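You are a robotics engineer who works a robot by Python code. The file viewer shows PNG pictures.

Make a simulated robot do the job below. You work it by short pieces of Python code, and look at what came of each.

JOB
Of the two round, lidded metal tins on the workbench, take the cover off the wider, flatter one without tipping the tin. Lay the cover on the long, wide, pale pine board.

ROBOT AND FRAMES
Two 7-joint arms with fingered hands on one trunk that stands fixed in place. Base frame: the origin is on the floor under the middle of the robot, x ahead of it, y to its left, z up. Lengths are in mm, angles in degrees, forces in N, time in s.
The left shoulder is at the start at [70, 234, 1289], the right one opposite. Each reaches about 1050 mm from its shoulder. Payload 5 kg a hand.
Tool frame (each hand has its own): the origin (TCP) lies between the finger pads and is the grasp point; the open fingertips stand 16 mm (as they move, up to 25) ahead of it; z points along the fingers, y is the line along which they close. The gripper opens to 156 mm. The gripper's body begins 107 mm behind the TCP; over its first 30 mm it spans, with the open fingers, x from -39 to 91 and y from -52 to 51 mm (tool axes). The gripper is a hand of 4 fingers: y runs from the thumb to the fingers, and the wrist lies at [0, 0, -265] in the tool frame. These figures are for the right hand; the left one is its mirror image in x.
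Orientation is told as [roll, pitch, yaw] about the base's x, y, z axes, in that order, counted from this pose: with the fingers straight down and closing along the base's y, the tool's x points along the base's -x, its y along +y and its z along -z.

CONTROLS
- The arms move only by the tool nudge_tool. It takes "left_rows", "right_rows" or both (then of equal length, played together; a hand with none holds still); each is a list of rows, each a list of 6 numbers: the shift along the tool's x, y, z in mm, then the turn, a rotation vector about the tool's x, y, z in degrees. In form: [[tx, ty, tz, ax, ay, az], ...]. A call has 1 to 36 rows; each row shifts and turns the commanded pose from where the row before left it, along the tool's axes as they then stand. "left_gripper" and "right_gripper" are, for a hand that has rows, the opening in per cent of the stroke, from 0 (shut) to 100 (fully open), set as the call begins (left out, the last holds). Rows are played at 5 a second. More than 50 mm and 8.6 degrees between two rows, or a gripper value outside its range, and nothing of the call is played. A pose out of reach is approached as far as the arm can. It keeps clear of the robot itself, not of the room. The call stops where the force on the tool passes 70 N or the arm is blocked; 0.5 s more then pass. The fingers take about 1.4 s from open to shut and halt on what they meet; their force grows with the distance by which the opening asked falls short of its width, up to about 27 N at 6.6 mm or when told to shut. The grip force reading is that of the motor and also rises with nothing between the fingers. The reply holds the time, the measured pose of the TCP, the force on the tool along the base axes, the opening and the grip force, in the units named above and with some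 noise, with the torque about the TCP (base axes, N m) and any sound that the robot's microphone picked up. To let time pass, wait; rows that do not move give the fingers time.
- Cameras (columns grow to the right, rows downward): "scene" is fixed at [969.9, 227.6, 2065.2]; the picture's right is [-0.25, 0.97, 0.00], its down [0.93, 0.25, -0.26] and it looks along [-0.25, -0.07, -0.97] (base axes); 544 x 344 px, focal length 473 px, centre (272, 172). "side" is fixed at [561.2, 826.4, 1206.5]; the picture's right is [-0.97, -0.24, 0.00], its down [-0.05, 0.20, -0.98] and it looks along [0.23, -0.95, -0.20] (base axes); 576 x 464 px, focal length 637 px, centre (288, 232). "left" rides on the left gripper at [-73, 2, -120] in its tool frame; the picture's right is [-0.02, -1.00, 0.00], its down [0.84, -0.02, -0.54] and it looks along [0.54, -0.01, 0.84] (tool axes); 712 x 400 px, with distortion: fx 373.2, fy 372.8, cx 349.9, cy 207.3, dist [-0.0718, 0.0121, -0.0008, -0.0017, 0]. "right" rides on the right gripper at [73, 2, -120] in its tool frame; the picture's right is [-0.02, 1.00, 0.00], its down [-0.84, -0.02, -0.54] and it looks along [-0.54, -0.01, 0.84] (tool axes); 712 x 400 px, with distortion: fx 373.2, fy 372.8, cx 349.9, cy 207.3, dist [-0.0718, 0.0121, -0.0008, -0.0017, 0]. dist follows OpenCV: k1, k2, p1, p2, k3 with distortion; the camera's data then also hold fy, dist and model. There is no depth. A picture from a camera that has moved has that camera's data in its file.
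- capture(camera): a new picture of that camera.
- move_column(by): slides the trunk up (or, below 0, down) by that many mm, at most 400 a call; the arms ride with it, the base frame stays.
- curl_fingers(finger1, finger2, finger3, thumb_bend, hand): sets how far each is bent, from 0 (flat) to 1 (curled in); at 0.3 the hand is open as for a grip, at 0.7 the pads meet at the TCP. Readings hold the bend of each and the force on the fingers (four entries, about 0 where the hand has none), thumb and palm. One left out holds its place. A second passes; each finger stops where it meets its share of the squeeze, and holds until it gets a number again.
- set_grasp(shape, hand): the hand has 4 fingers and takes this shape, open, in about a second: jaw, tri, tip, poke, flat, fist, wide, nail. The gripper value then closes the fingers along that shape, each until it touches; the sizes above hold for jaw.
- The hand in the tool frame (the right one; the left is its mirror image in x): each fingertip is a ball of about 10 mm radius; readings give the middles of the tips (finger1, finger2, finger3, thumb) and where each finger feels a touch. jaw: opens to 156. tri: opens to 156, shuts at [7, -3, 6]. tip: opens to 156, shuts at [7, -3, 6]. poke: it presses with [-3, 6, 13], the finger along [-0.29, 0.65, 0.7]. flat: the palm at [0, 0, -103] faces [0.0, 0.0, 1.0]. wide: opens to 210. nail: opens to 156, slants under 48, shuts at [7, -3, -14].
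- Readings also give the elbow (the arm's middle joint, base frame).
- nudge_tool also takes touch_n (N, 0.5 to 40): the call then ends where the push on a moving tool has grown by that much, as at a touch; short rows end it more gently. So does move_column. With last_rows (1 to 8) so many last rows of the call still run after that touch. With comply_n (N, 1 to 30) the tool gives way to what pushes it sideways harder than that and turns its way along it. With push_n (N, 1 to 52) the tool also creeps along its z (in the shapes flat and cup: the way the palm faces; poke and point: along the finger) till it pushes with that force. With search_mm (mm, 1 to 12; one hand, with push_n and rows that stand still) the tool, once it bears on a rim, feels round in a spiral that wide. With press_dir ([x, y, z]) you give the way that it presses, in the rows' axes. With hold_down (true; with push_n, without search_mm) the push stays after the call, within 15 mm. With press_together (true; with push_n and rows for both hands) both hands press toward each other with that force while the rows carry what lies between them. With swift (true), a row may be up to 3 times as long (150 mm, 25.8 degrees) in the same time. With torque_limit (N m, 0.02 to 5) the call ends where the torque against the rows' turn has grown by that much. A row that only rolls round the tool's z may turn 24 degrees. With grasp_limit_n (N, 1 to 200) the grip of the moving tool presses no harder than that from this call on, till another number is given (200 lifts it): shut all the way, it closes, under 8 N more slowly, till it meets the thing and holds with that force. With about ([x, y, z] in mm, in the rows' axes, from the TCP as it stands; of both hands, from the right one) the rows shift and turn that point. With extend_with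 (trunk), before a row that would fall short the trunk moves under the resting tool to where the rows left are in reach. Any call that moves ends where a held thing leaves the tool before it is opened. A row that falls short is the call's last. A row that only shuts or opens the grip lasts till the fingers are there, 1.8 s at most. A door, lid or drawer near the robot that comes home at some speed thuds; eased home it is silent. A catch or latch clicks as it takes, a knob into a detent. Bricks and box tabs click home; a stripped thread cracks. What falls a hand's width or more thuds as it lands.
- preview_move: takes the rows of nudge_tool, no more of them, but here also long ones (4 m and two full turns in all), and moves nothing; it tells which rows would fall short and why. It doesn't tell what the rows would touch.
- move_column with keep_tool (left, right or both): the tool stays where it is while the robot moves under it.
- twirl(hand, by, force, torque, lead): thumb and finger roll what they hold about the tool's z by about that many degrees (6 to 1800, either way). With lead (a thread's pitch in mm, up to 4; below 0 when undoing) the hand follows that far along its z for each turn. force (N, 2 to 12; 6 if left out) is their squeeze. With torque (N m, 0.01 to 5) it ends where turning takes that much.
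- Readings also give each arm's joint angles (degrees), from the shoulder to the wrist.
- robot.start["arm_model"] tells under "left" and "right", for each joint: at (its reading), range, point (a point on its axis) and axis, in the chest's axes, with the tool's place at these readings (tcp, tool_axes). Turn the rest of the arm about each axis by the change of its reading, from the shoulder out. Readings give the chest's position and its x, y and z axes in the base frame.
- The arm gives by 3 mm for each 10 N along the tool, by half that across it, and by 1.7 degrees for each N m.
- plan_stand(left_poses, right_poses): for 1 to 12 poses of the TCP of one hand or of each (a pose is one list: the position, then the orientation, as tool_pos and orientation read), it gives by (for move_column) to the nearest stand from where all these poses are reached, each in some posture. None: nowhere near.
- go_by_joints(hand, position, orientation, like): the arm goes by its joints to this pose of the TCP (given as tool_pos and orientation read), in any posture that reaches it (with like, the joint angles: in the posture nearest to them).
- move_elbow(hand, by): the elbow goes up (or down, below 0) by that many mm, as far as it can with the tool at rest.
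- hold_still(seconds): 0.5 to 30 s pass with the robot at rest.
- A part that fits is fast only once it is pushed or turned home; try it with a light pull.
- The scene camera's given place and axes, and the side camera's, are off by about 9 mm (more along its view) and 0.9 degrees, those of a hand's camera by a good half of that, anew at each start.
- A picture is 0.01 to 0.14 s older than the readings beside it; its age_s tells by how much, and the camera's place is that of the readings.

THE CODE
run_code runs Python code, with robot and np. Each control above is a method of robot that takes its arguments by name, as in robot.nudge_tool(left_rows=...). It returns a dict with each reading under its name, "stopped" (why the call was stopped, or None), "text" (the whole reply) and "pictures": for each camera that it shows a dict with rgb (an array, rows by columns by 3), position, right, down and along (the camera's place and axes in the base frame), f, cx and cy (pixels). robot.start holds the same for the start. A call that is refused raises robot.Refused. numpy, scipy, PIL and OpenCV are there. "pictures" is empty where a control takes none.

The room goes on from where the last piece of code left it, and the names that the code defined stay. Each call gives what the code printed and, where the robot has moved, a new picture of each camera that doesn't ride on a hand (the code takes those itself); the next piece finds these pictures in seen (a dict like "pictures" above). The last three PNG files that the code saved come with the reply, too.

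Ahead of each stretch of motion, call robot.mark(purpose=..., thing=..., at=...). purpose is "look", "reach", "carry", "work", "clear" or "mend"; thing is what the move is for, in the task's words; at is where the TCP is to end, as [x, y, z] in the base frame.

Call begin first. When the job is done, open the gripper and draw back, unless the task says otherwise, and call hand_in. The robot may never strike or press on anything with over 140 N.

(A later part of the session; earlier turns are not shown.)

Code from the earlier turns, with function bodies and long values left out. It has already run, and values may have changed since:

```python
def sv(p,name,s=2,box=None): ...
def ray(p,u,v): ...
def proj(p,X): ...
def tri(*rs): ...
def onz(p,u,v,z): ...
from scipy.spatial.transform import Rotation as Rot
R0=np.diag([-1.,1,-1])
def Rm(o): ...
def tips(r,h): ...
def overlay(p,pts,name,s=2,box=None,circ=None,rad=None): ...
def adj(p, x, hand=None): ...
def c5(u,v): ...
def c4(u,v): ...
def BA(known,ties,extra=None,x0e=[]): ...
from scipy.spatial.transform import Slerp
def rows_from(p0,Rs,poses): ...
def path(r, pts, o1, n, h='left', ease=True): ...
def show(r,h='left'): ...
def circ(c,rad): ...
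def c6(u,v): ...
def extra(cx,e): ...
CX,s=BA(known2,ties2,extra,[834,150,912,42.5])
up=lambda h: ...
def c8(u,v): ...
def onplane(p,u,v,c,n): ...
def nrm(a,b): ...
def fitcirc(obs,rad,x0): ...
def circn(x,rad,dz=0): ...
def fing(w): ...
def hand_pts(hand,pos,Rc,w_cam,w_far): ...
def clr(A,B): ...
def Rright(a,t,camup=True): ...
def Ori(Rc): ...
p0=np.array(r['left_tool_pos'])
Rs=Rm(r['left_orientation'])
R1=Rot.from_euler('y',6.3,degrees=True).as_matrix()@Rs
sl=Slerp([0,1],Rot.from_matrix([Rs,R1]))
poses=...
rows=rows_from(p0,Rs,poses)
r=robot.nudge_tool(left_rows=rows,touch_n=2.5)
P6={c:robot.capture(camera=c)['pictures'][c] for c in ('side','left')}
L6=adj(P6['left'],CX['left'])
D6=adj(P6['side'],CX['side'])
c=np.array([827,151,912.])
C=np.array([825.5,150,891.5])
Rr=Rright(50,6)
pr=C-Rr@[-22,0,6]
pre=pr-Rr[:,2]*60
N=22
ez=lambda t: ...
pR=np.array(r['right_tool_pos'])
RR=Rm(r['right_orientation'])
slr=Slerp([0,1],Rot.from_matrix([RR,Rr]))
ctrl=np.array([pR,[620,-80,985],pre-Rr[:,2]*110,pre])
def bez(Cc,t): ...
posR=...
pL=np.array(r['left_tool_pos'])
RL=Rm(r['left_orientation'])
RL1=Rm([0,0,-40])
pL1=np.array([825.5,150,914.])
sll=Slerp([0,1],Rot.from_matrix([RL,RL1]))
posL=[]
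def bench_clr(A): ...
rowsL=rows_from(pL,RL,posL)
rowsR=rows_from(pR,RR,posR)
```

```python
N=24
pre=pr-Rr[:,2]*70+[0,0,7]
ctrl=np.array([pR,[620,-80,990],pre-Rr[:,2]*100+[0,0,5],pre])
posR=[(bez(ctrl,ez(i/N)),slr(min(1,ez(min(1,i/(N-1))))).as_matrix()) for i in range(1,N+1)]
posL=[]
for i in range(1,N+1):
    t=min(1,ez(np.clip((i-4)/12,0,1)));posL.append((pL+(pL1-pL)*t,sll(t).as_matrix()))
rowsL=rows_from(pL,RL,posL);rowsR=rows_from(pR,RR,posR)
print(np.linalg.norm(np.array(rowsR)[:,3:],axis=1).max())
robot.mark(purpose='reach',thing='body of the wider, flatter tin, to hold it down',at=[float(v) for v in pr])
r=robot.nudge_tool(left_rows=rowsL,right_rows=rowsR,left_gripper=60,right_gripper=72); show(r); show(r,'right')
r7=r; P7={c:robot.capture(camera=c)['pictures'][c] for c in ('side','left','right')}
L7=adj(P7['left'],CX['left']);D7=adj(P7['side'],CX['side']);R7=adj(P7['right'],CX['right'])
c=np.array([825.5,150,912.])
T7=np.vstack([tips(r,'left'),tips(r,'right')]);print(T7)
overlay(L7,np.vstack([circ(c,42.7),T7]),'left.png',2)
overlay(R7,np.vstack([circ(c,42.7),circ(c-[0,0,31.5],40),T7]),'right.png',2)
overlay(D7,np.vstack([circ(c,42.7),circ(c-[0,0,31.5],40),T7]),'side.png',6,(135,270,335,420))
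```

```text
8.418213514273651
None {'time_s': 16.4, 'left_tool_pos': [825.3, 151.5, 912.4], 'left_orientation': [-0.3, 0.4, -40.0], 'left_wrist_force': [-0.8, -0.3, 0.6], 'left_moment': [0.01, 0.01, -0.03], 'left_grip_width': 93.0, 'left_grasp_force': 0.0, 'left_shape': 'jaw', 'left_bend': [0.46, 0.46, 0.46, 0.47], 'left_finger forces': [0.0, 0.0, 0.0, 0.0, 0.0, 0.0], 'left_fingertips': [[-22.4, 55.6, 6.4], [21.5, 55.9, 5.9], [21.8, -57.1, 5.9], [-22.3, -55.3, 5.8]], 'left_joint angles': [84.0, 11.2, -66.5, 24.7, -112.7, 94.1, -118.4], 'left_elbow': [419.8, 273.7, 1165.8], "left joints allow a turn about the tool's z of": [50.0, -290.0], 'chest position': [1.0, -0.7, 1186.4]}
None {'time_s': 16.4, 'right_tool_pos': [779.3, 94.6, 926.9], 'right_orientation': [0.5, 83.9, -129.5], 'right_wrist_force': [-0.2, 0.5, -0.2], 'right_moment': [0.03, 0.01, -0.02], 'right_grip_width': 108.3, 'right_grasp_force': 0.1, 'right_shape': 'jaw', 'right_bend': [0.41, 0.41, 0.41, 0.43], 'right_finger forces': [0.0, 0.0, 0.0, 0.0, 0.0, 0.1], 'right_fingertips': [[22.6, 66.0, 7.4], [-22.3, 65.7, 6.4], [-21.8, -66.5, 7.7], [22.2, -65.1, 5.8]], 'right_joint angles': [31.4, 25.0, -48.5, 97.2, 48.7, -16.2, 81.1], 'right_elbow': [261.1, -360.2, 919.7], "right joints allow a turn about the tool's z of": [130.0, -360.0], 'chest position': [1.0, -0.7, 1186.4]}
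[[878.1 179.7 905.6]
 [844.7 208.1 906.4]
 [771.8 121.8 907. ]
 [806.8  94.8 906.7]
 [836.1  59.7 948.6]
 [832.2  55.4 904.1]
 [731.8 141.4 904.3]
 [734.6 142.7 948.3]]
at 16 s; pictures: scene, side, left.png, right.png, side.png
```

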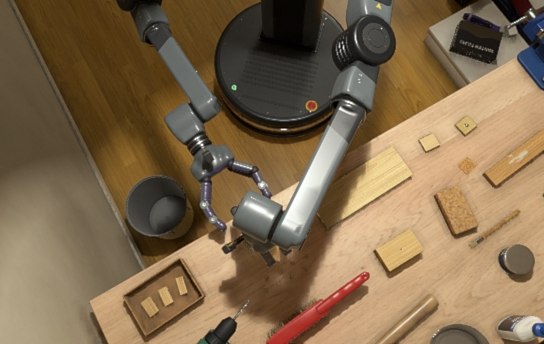

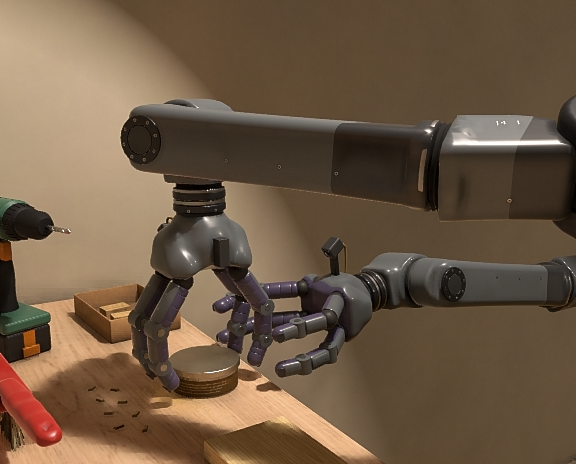

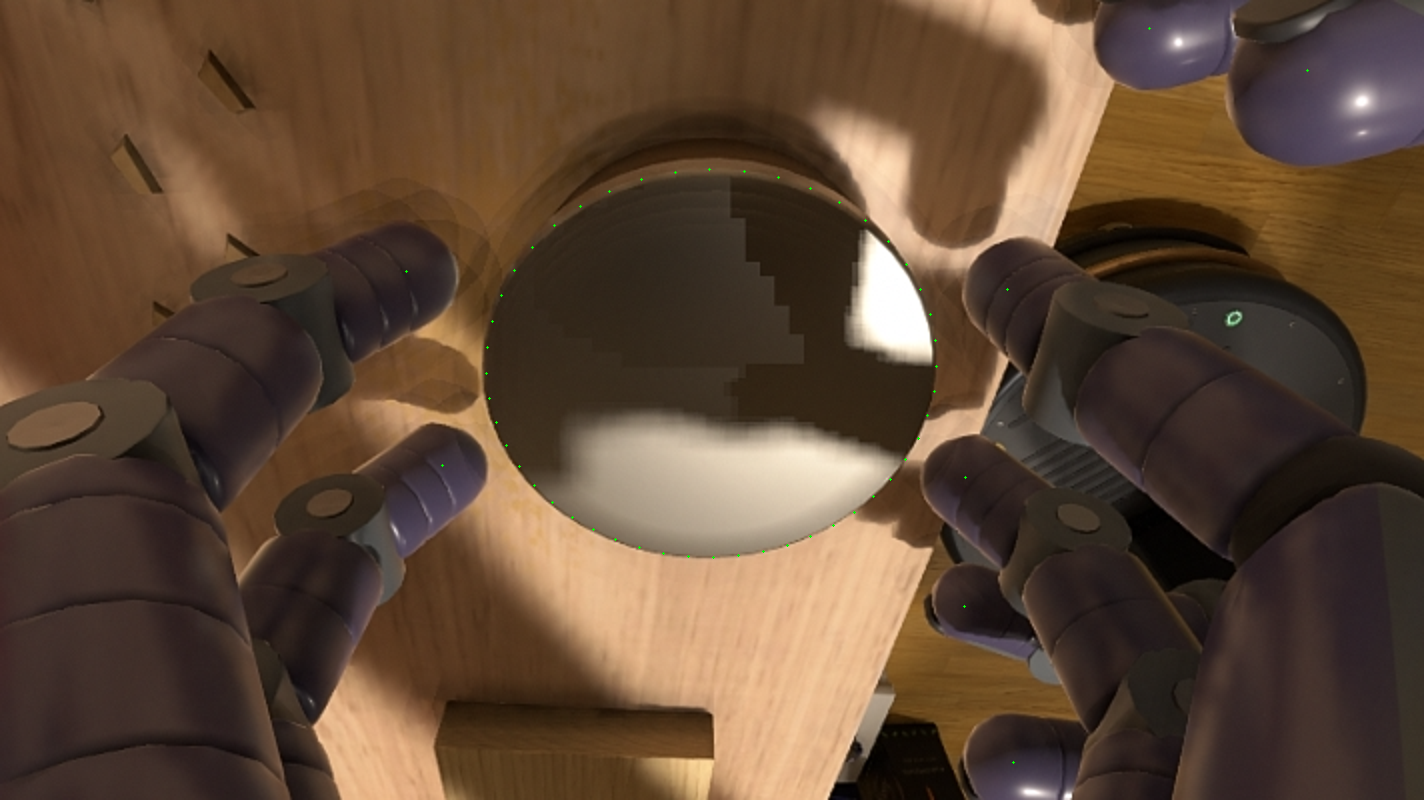

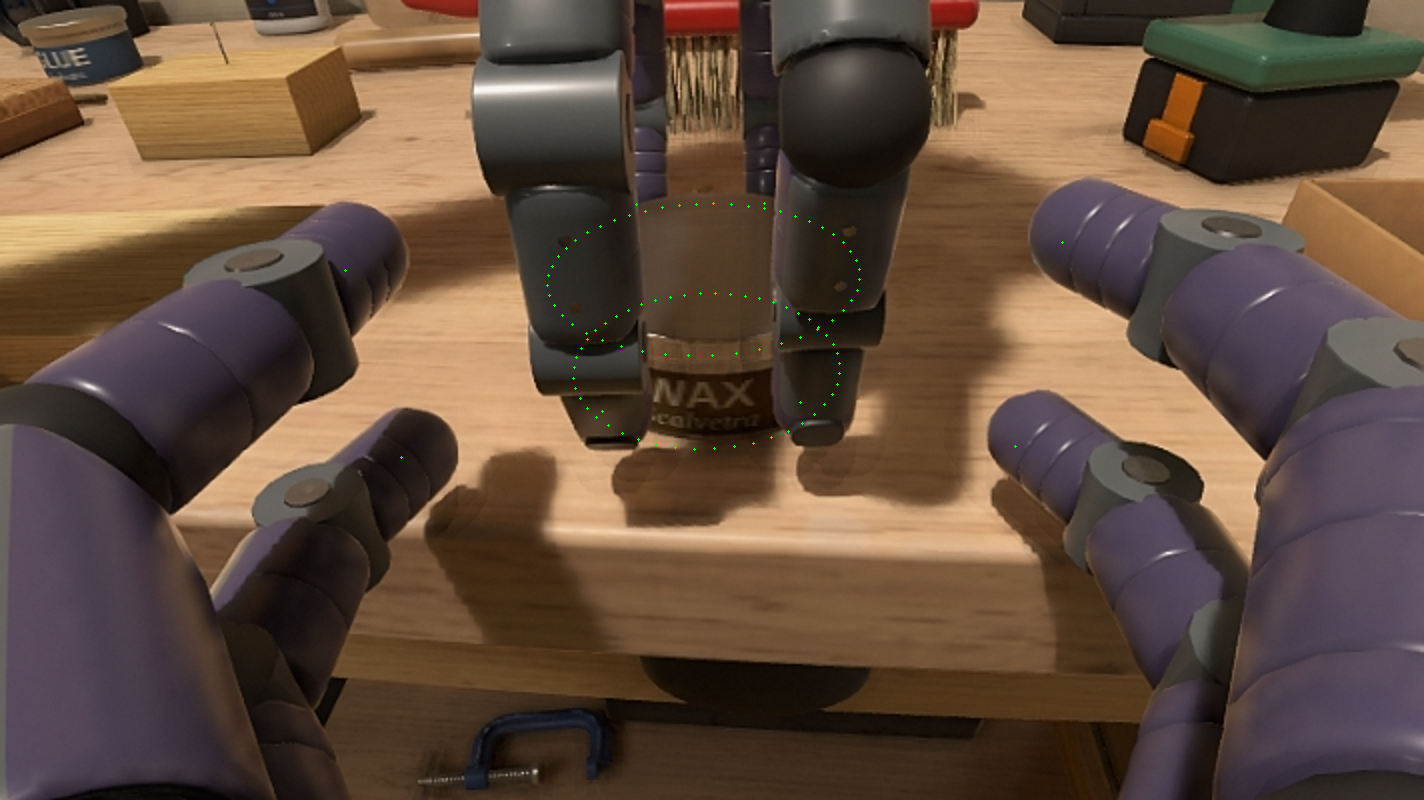

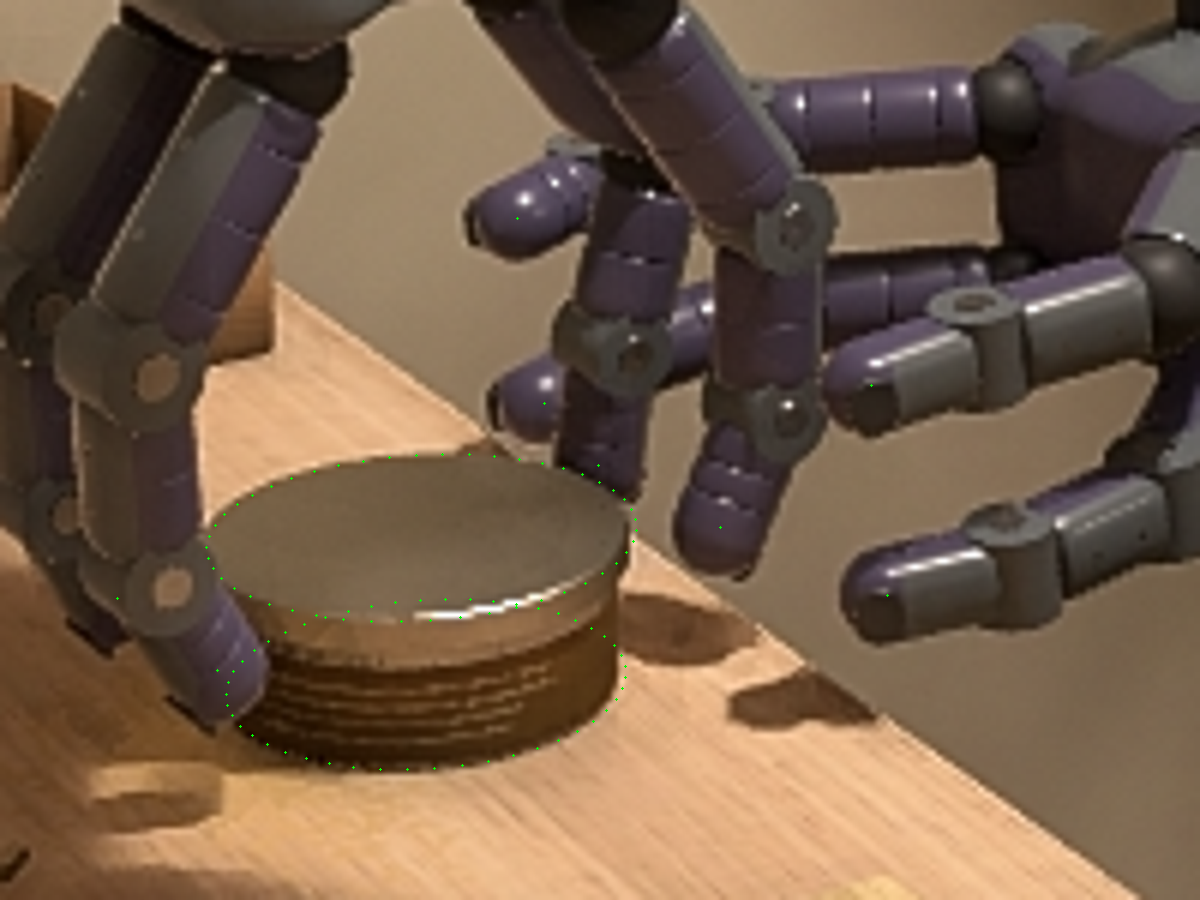

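```python
C=np.array([826.7,150.8,892.2]); pr=C-Rr@[-22,0,7]
rowsR=path(r,[pr-Rr[:,2]*25,pr],Ori(Rr),8,h='right')
rowsL=path(r,[[826,150,914.]],[0,0,-40],8)
print(robot.preview_move(left_rows=rowsL,right_rows=rowsR)['text'])
r=robot.nudge_tool(left_rows=rowsL,right_rows=rowsR); show(r); show(r,'right')
def look(r,c=(826,150,912.),box=(135,290,315,420)):
    Q={k:robot.capture(camera=k)['pictures'][k] for k in ('side','left','right')}
    Q={k:adj(Q[k],CX[k]) for k in Q}
    T=np.vstack([tips(r,'left'),tips(r,'right')]);print(T)
    c=np.array(c)
    overlay(Q['left'],np.vstack([circ(c,42.7),T]),'left.png',2)
    overlay(Q['right'],T,'right.png',2)
    overlay(Q['side'],np.vstack([circ(c,42.7),circ(c-[0,0,31.5],40),T]),'side.png',7,box)
    return Q
r8=r;P8=look(r)
```

```text
every row is in reach
left fingertips at the last pose, as now bent (base frame): [[878.0, 178.0, 909.0], [844.0, 207.0, 909.0], [772.0, 120.0, 909.0], [807.0, 92.0, 909.0]]
right fingertips at the last pose, as now bent (base frame): [[880.0, 111.0, 937.0], [877.0, 107.0, 893.0], [775.0, 192.0, 894.0], [778.0, 195.0, 938.0]]
None {'time_s': 18.6, 'left_tool_pos': [825.7, 149.8, 915.7], 'left_orientation': [-0.2, -0.4, -39.8], 'left_wrist_force': [-0.5, 0.9, -0.6], 'left_moment': [-0.01, 0.0, 0.02], 'left_grip_width': 93.0, 'left_grasp_force': 0.0, 'left_shape': 'jaw', 'left_bend': [0.46, 0.46, 0.46, 0.47], 'left_finger forces': [0.1, 0.0, 0.0, 0.1, 0.0, 0.0], 'left_fingertips': [[-22.4, 55.6, 6.4], [21.5, 55.9, 5.9], [21.8, -57.1, 5.9], [-22.3, -55.3, 5.8]], 'left_joint angles': [83.6, 12.2, -66.3, 26.8, -112.4, 93.8, -117.5], 'left_elbow': [417.0, 280.2, 1161.2], "left joints allow a turn about the tool's z of": [50.0, -290.0], 'chest position': [0.9, -0.6, 1186.4]}
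None {'time_s': 18.6, 'right_tool_pos': [824.0, 145.8, 914.9], 'right_orientation': [0.6, 83.9, -129.4], 'right_wrist_force': [0.1, -1.2, -0.2], 'right_moment': [0.0, 0.01, -0.02], 'right_grip_width': 108.3, 'right_grasp_force': 0.1, 'right_shape': 'jaw', 'right_bend': [0.41, 0.41, 0.41, 0.43], 'right_finger forces': [0.0, 0.0, 0.1, 0.0, 0.0, 0.0], 'right_fingertips': [[22.6, 66.0, 7.4], [-22.3, 65.7, 6.4], [-21.8, -66.5, 7.7], [22.2, -65.1, 5.8]], 'right_joint angles': [38.9, 16.3, -52.6, 83.6, 52.1, -13.5, 77.3], 'right_elbow': [300.5, -306.2, 933.5], "right joints allow a turn about the tool's z of": [120.0, -360.0], 'chest position': [0.9, -0.6, 1186.4]}
[[878.5 178.1 909.3]
 [845.  206.5 909.5]
 [772.4 119.8 909.8]
 [807.5  93.  910.2]
 [880.8 110.9 936.7]
 [876.9 106.6 892.1]
 [776.5 192.6 892.3]
 [779.3 193.9 936.3]]
at 19 s; pictures: scene, side, left.png, right.png, side.png
```

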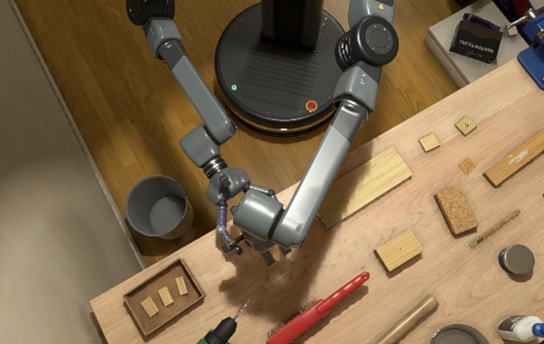

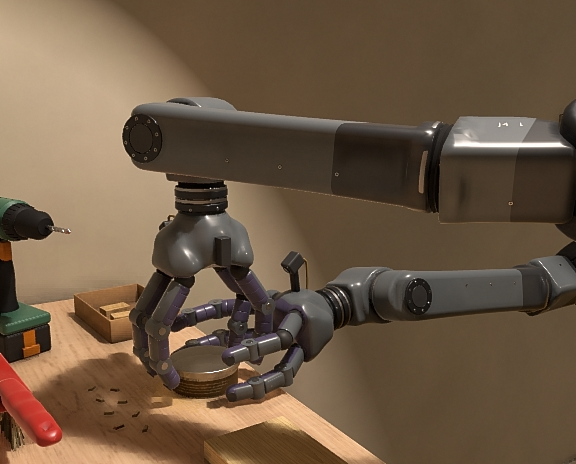

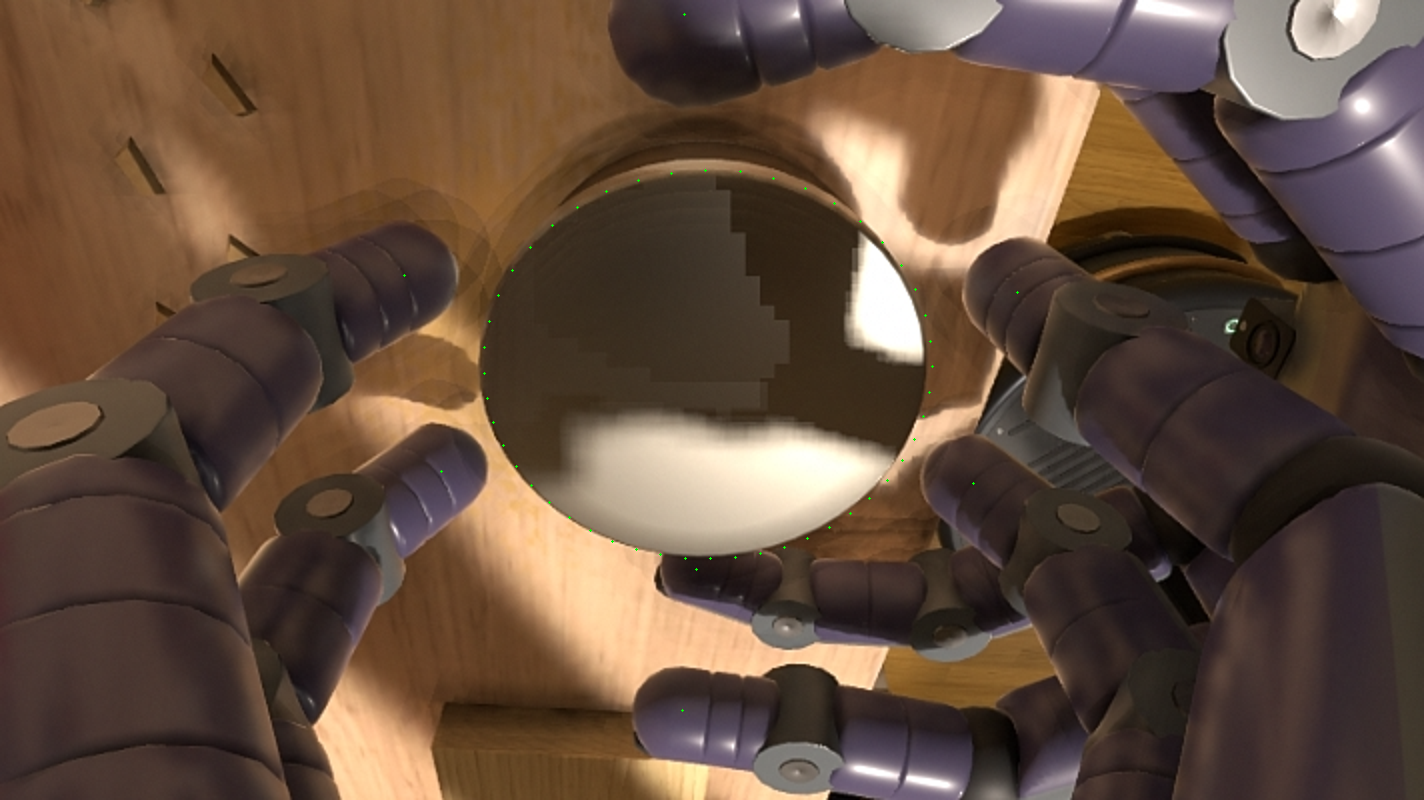

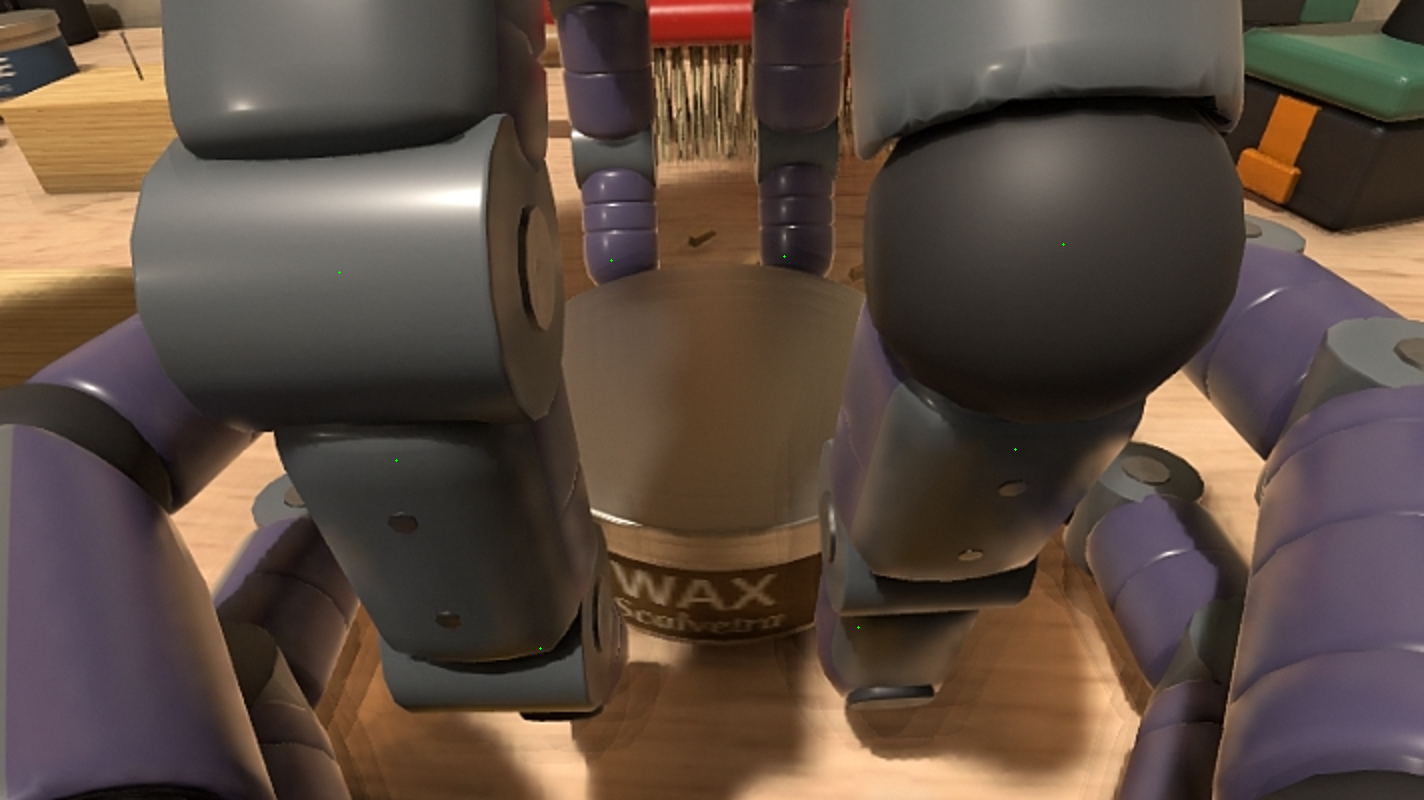

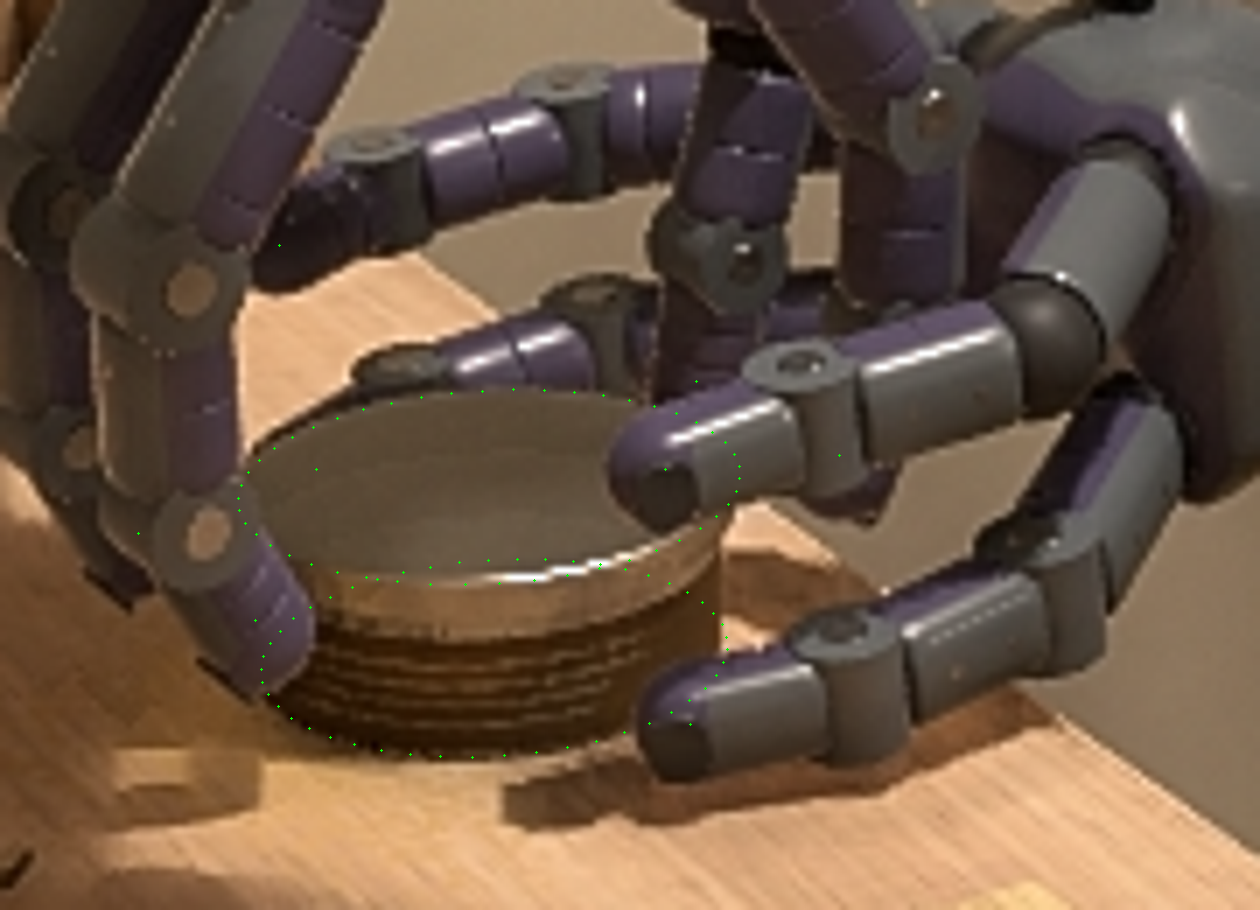

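```python
robot.mark(purpose='work',thing='body of the wider, flatter tin: hold it down',at=[float(v) for v in pr])
r=robot.curl_fingers(finger2=0.62,finger3=0.62,hand='right'); show(r,'right'); show(r)
r9=r;P9=look(r)
```

```text
None {'time_s': 19.6, 'right_tool_pos': [824.0, 145.9, 914.9], 'right_orientation': [0.4, 83.9, -129.5], 'right_wrist_force': [0.9, 0.1, 0.4], 'right_mean force': [0.13, 0.08, 0.04], 'right_moment': [0.02, 0.0, 0.01], 'right_grip_width': 116.2, 'right_grasp_force': 7.3, 'right_shape': 'fingers', 'right_bend': [0.41, 0.51, 0.51, 0.43], 'right_finger forces': [0.1, 7.6, 7.5, 0.0, 0.0, 0.0], 'right_fingertips': [[22.6, 66.0, 7.4], [-22.3, 46.3, 8.5], [-22.5, -46.4, 8.3], [22.2, -65.1, 5.8]], 'right_touch': [None, [-21.7, 39.0, 6.8], [-22.6, -39.3, 8.1], None], 'right_joint angles': [38.9, 16.3, -52.6, 83.6, 52.2, -13.5, 77.3], 'right_elbow': [300.5, -306.2, 933.5], 'chest position': [1.0, -0.6, 1186.4]}
None {'time_s': 19.6, 'left_tool_pos': [825.7, 149.8, 915.6], 'left_orientation': [-0.2, -0.4, -39.8], 'left_wrist_force': [-0.6, -0.5, 0.4], 'left_mean force': [-0.27, 0.02, -0.01], 'left_moment': [-0.02, 0.04, -0.03], 'left_grip_width': 93.0, 'left_grasp_force': 0.1, 'left_shape': 'jaw', 'left_bend': [0.46, 0.46, 0.46, 0.47], 'left_finger forces': [0.0, 0.1, 0.0, 0.0, 0.1, 0.1], 'left_fingertips': [[-22.4, 55.6, 6.4], [21.5, 55.9, 5.9], [21.8, -57.1, 5.9], [-22.3, -55.3, 5.8]], 'left_joint angles': [83.6, 12.3, -66.3, 26.8, -112.4, 93.8, -117.5], 'left_elbow': [417.0, 280.2, 1161.2], 'chest position': [1.0, -0.6, 1186.4]}
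[[878.5 178.1 909.2]
 [845.  206.5 909.4]
 [772.4 119.8 909.7]
 [807.5  93.  910.1]
 [880.9 111.1 936.6]
 [863.4 120.9 891.9]
 [792.2 180.1 891.6]
 [779.3 193.9 936.3]]
at 20 s; pictures: scene, side, left.png, right.png, side.png
```

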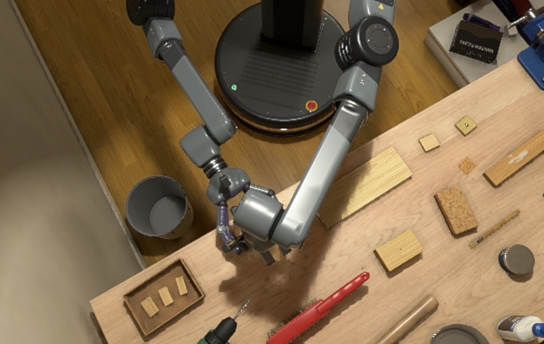

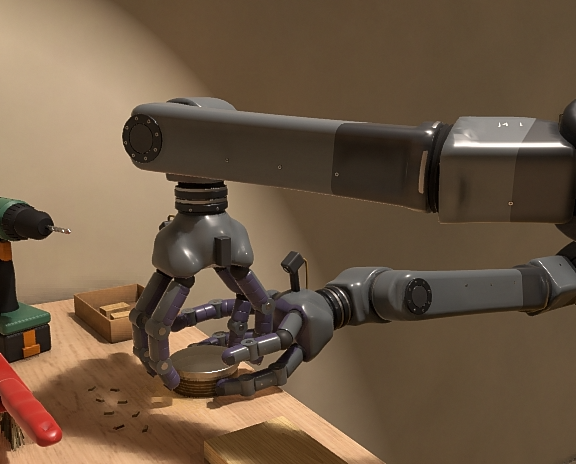

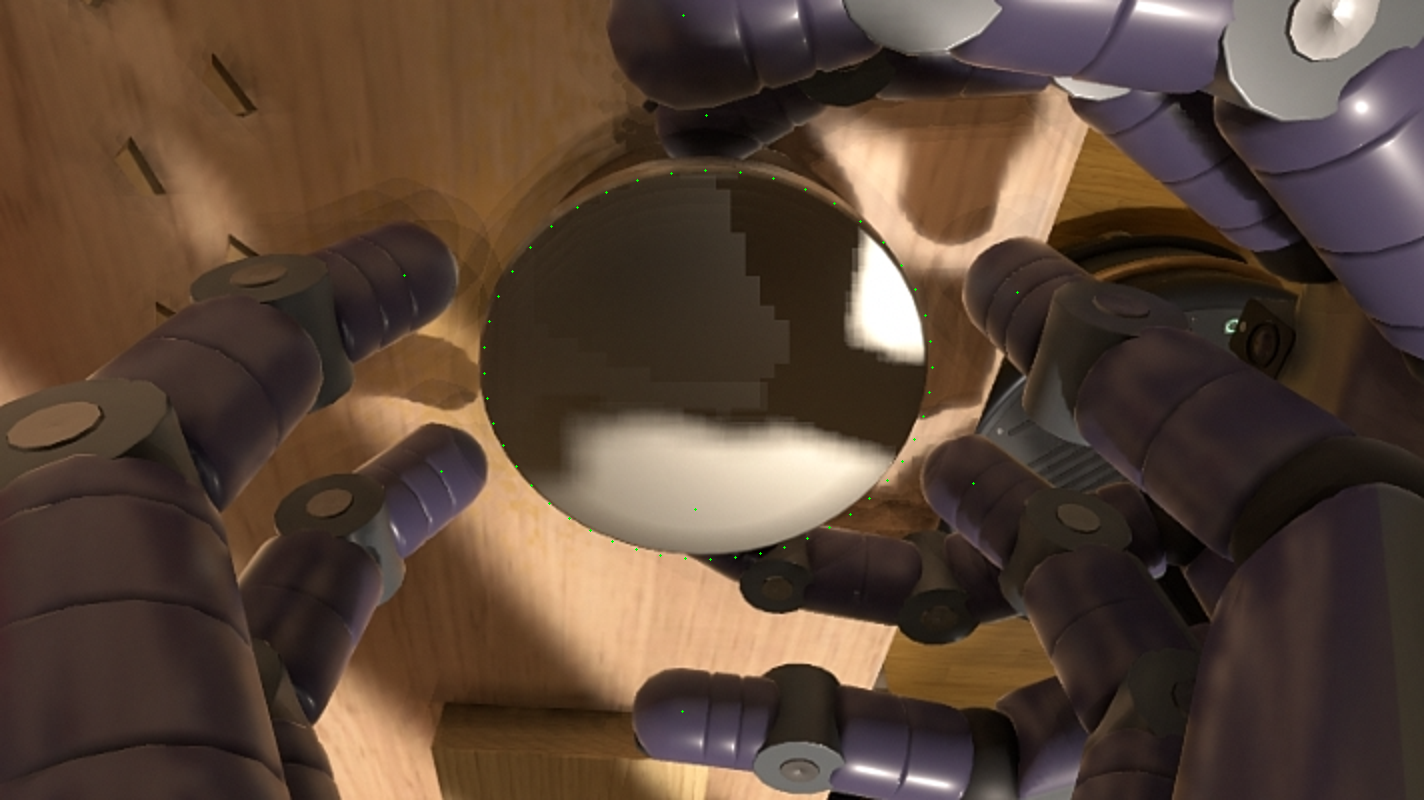

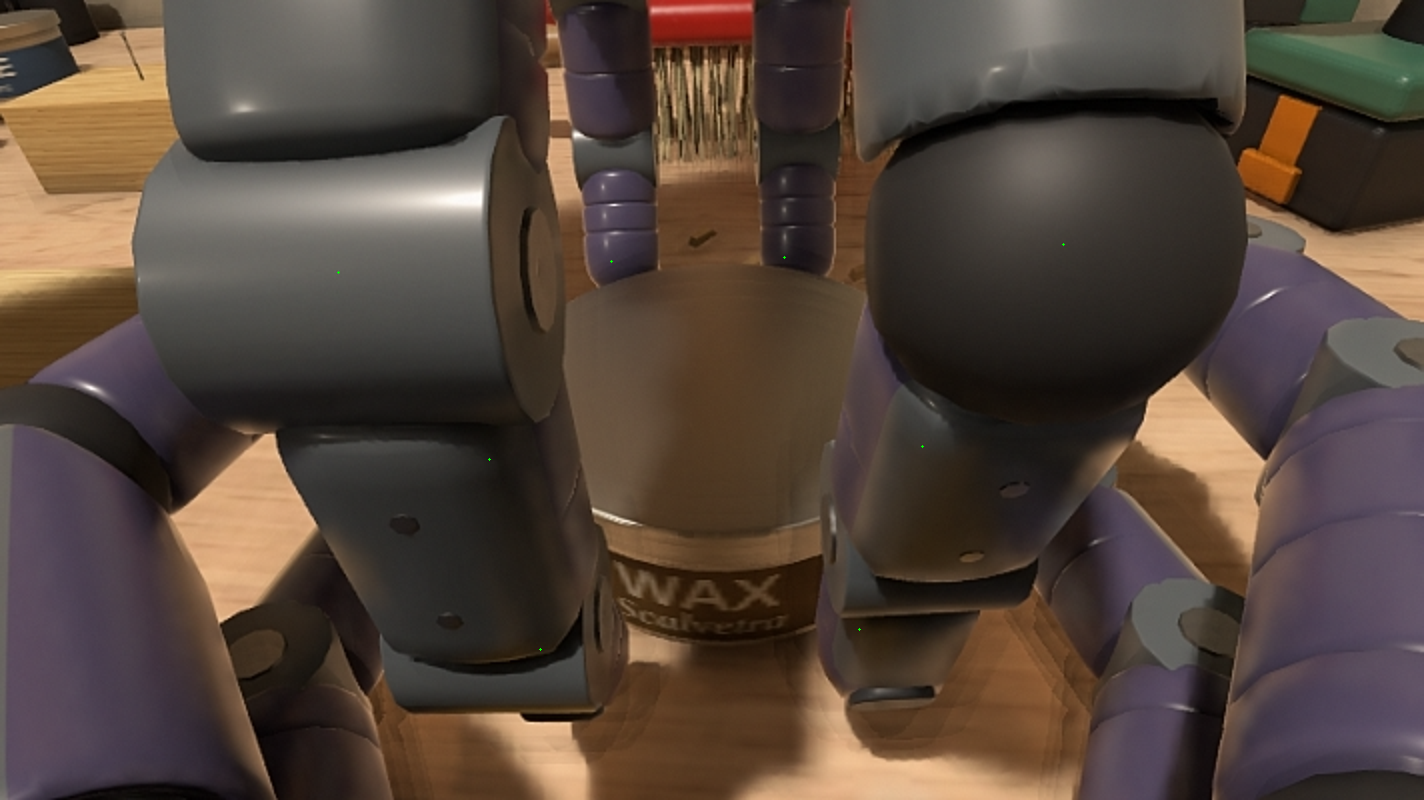

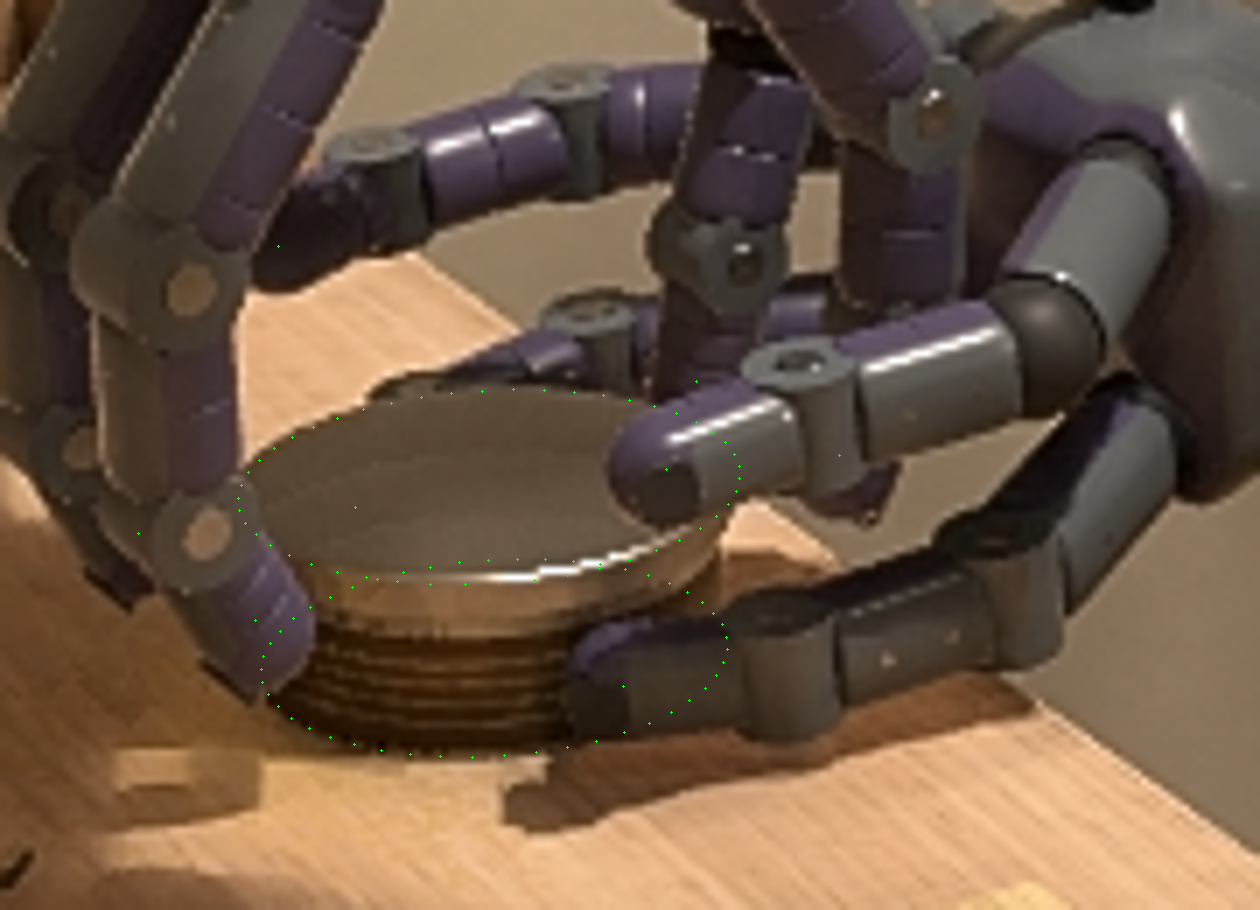

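```python
robot.mark(purpose='reach',thing='cover of the wider, flatter tin',at=[826.2,150.3,914.6])
r=robot.nudge_tool(left_rows=[[0,0.7,1.0,0,0,0]]+[[0]*6]*7,left_gripper=0,grasp_limit_n=10); show(r); show(r,'right')
r10=r;P10=look(r)
```

```text
None {'time_s': 22.1, 'left_tool_pos': [826.2, 150.6, 913.2], 'left_orientation': [-0.1, -0.3, -40.1], 'left_wrist_force': [0.1, -0.2, -0.6], 'left_mean force': [0.04, -0.01, -0.16], 'left_moment': [-0.01, -0.02, -0.05], 'left_grip_width': 69.2, 'left_grasp_force': 9.4, 'left_shape': 'jaw', 'left_bend': [0.52, 0.52, 0.53, 0.52], 'left_finger forces': [8.5, 9.2, 8.2, 0.1, 9.4, 0.0], 'left_fingertips': [[-21.7, 45.5, 6.4], [21.7, 43.4, 5.5], [21.8, -43.1, 5.6], [-21.7, -43.9, 5.7]], 'left_touch': [[-18.9, 39.1, 5.1], [20.7, 37.4, 5.6], [17.9, -37.5, 5.4], [-19.9, -38.6, 5.1]], 'left_joint angles': [83.7, 12.0, -66.4, 26.3, -112.4, 93.7, -117.9], 'left_elbow': [417.7, 276.2, 1161.5], "left joints allow a turn about the tool's z of": [50.0, -290.0], 'chest position': [1.1, -0.6, 1186.4]}
None {'time_s': 22.1, 'right_tool_pos': [824.3, 145.8, 915.0], 'right_orientation': [0.4, 84.0, -129.5], 'right_wrist_force': [-0.1, 0.8, 1.7], 'right_mean force': [-0.13, 0.04, 0.38], 'right_moment': [0.03, 0.02, 0.02], 'right_grip_width': 116.2, 'right_grasp_force': 8.3, 'right_shape': 'fingers', 'right_bend': [0.41, 0.51, 0.51, 0.43], 'right_finger forces': [0.0, 8.0, 8.1, 0.0, 0.1, 0.0], 'right_fingertips': [[22.6, 66.0, 7.4], [-22.3, 46.3, 8.5], [-22.5, -46.4, 8.3], [22.2, -65.1, 5.8]], 'right_touch': [None, [-22.1, 38.6, 7.3], [-22.5, -39.0, 7.9], None], 'right_joint angles': [39.1, 16.4, -52.8, 83.6, 52.5, -13.4, 77.2], 'right_elbow': [302.5, -308.9, 933.4], 'chest position': [1.1, -0.6, 1186.4]}
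[[872.1 171.4 906.8]
 [837.6 197.7 907.5]
 [781.8 131.6 907.6]
 [814.5 103.  907.7]
 [881.2 110.9 936.8]
 [863.8 120.8 892. ]
 [792.5 180.1 891.7]
 [779.5 193.8 936.4]]
at 22 s; pictures: scene, side, left.png, right.png, side.png
```

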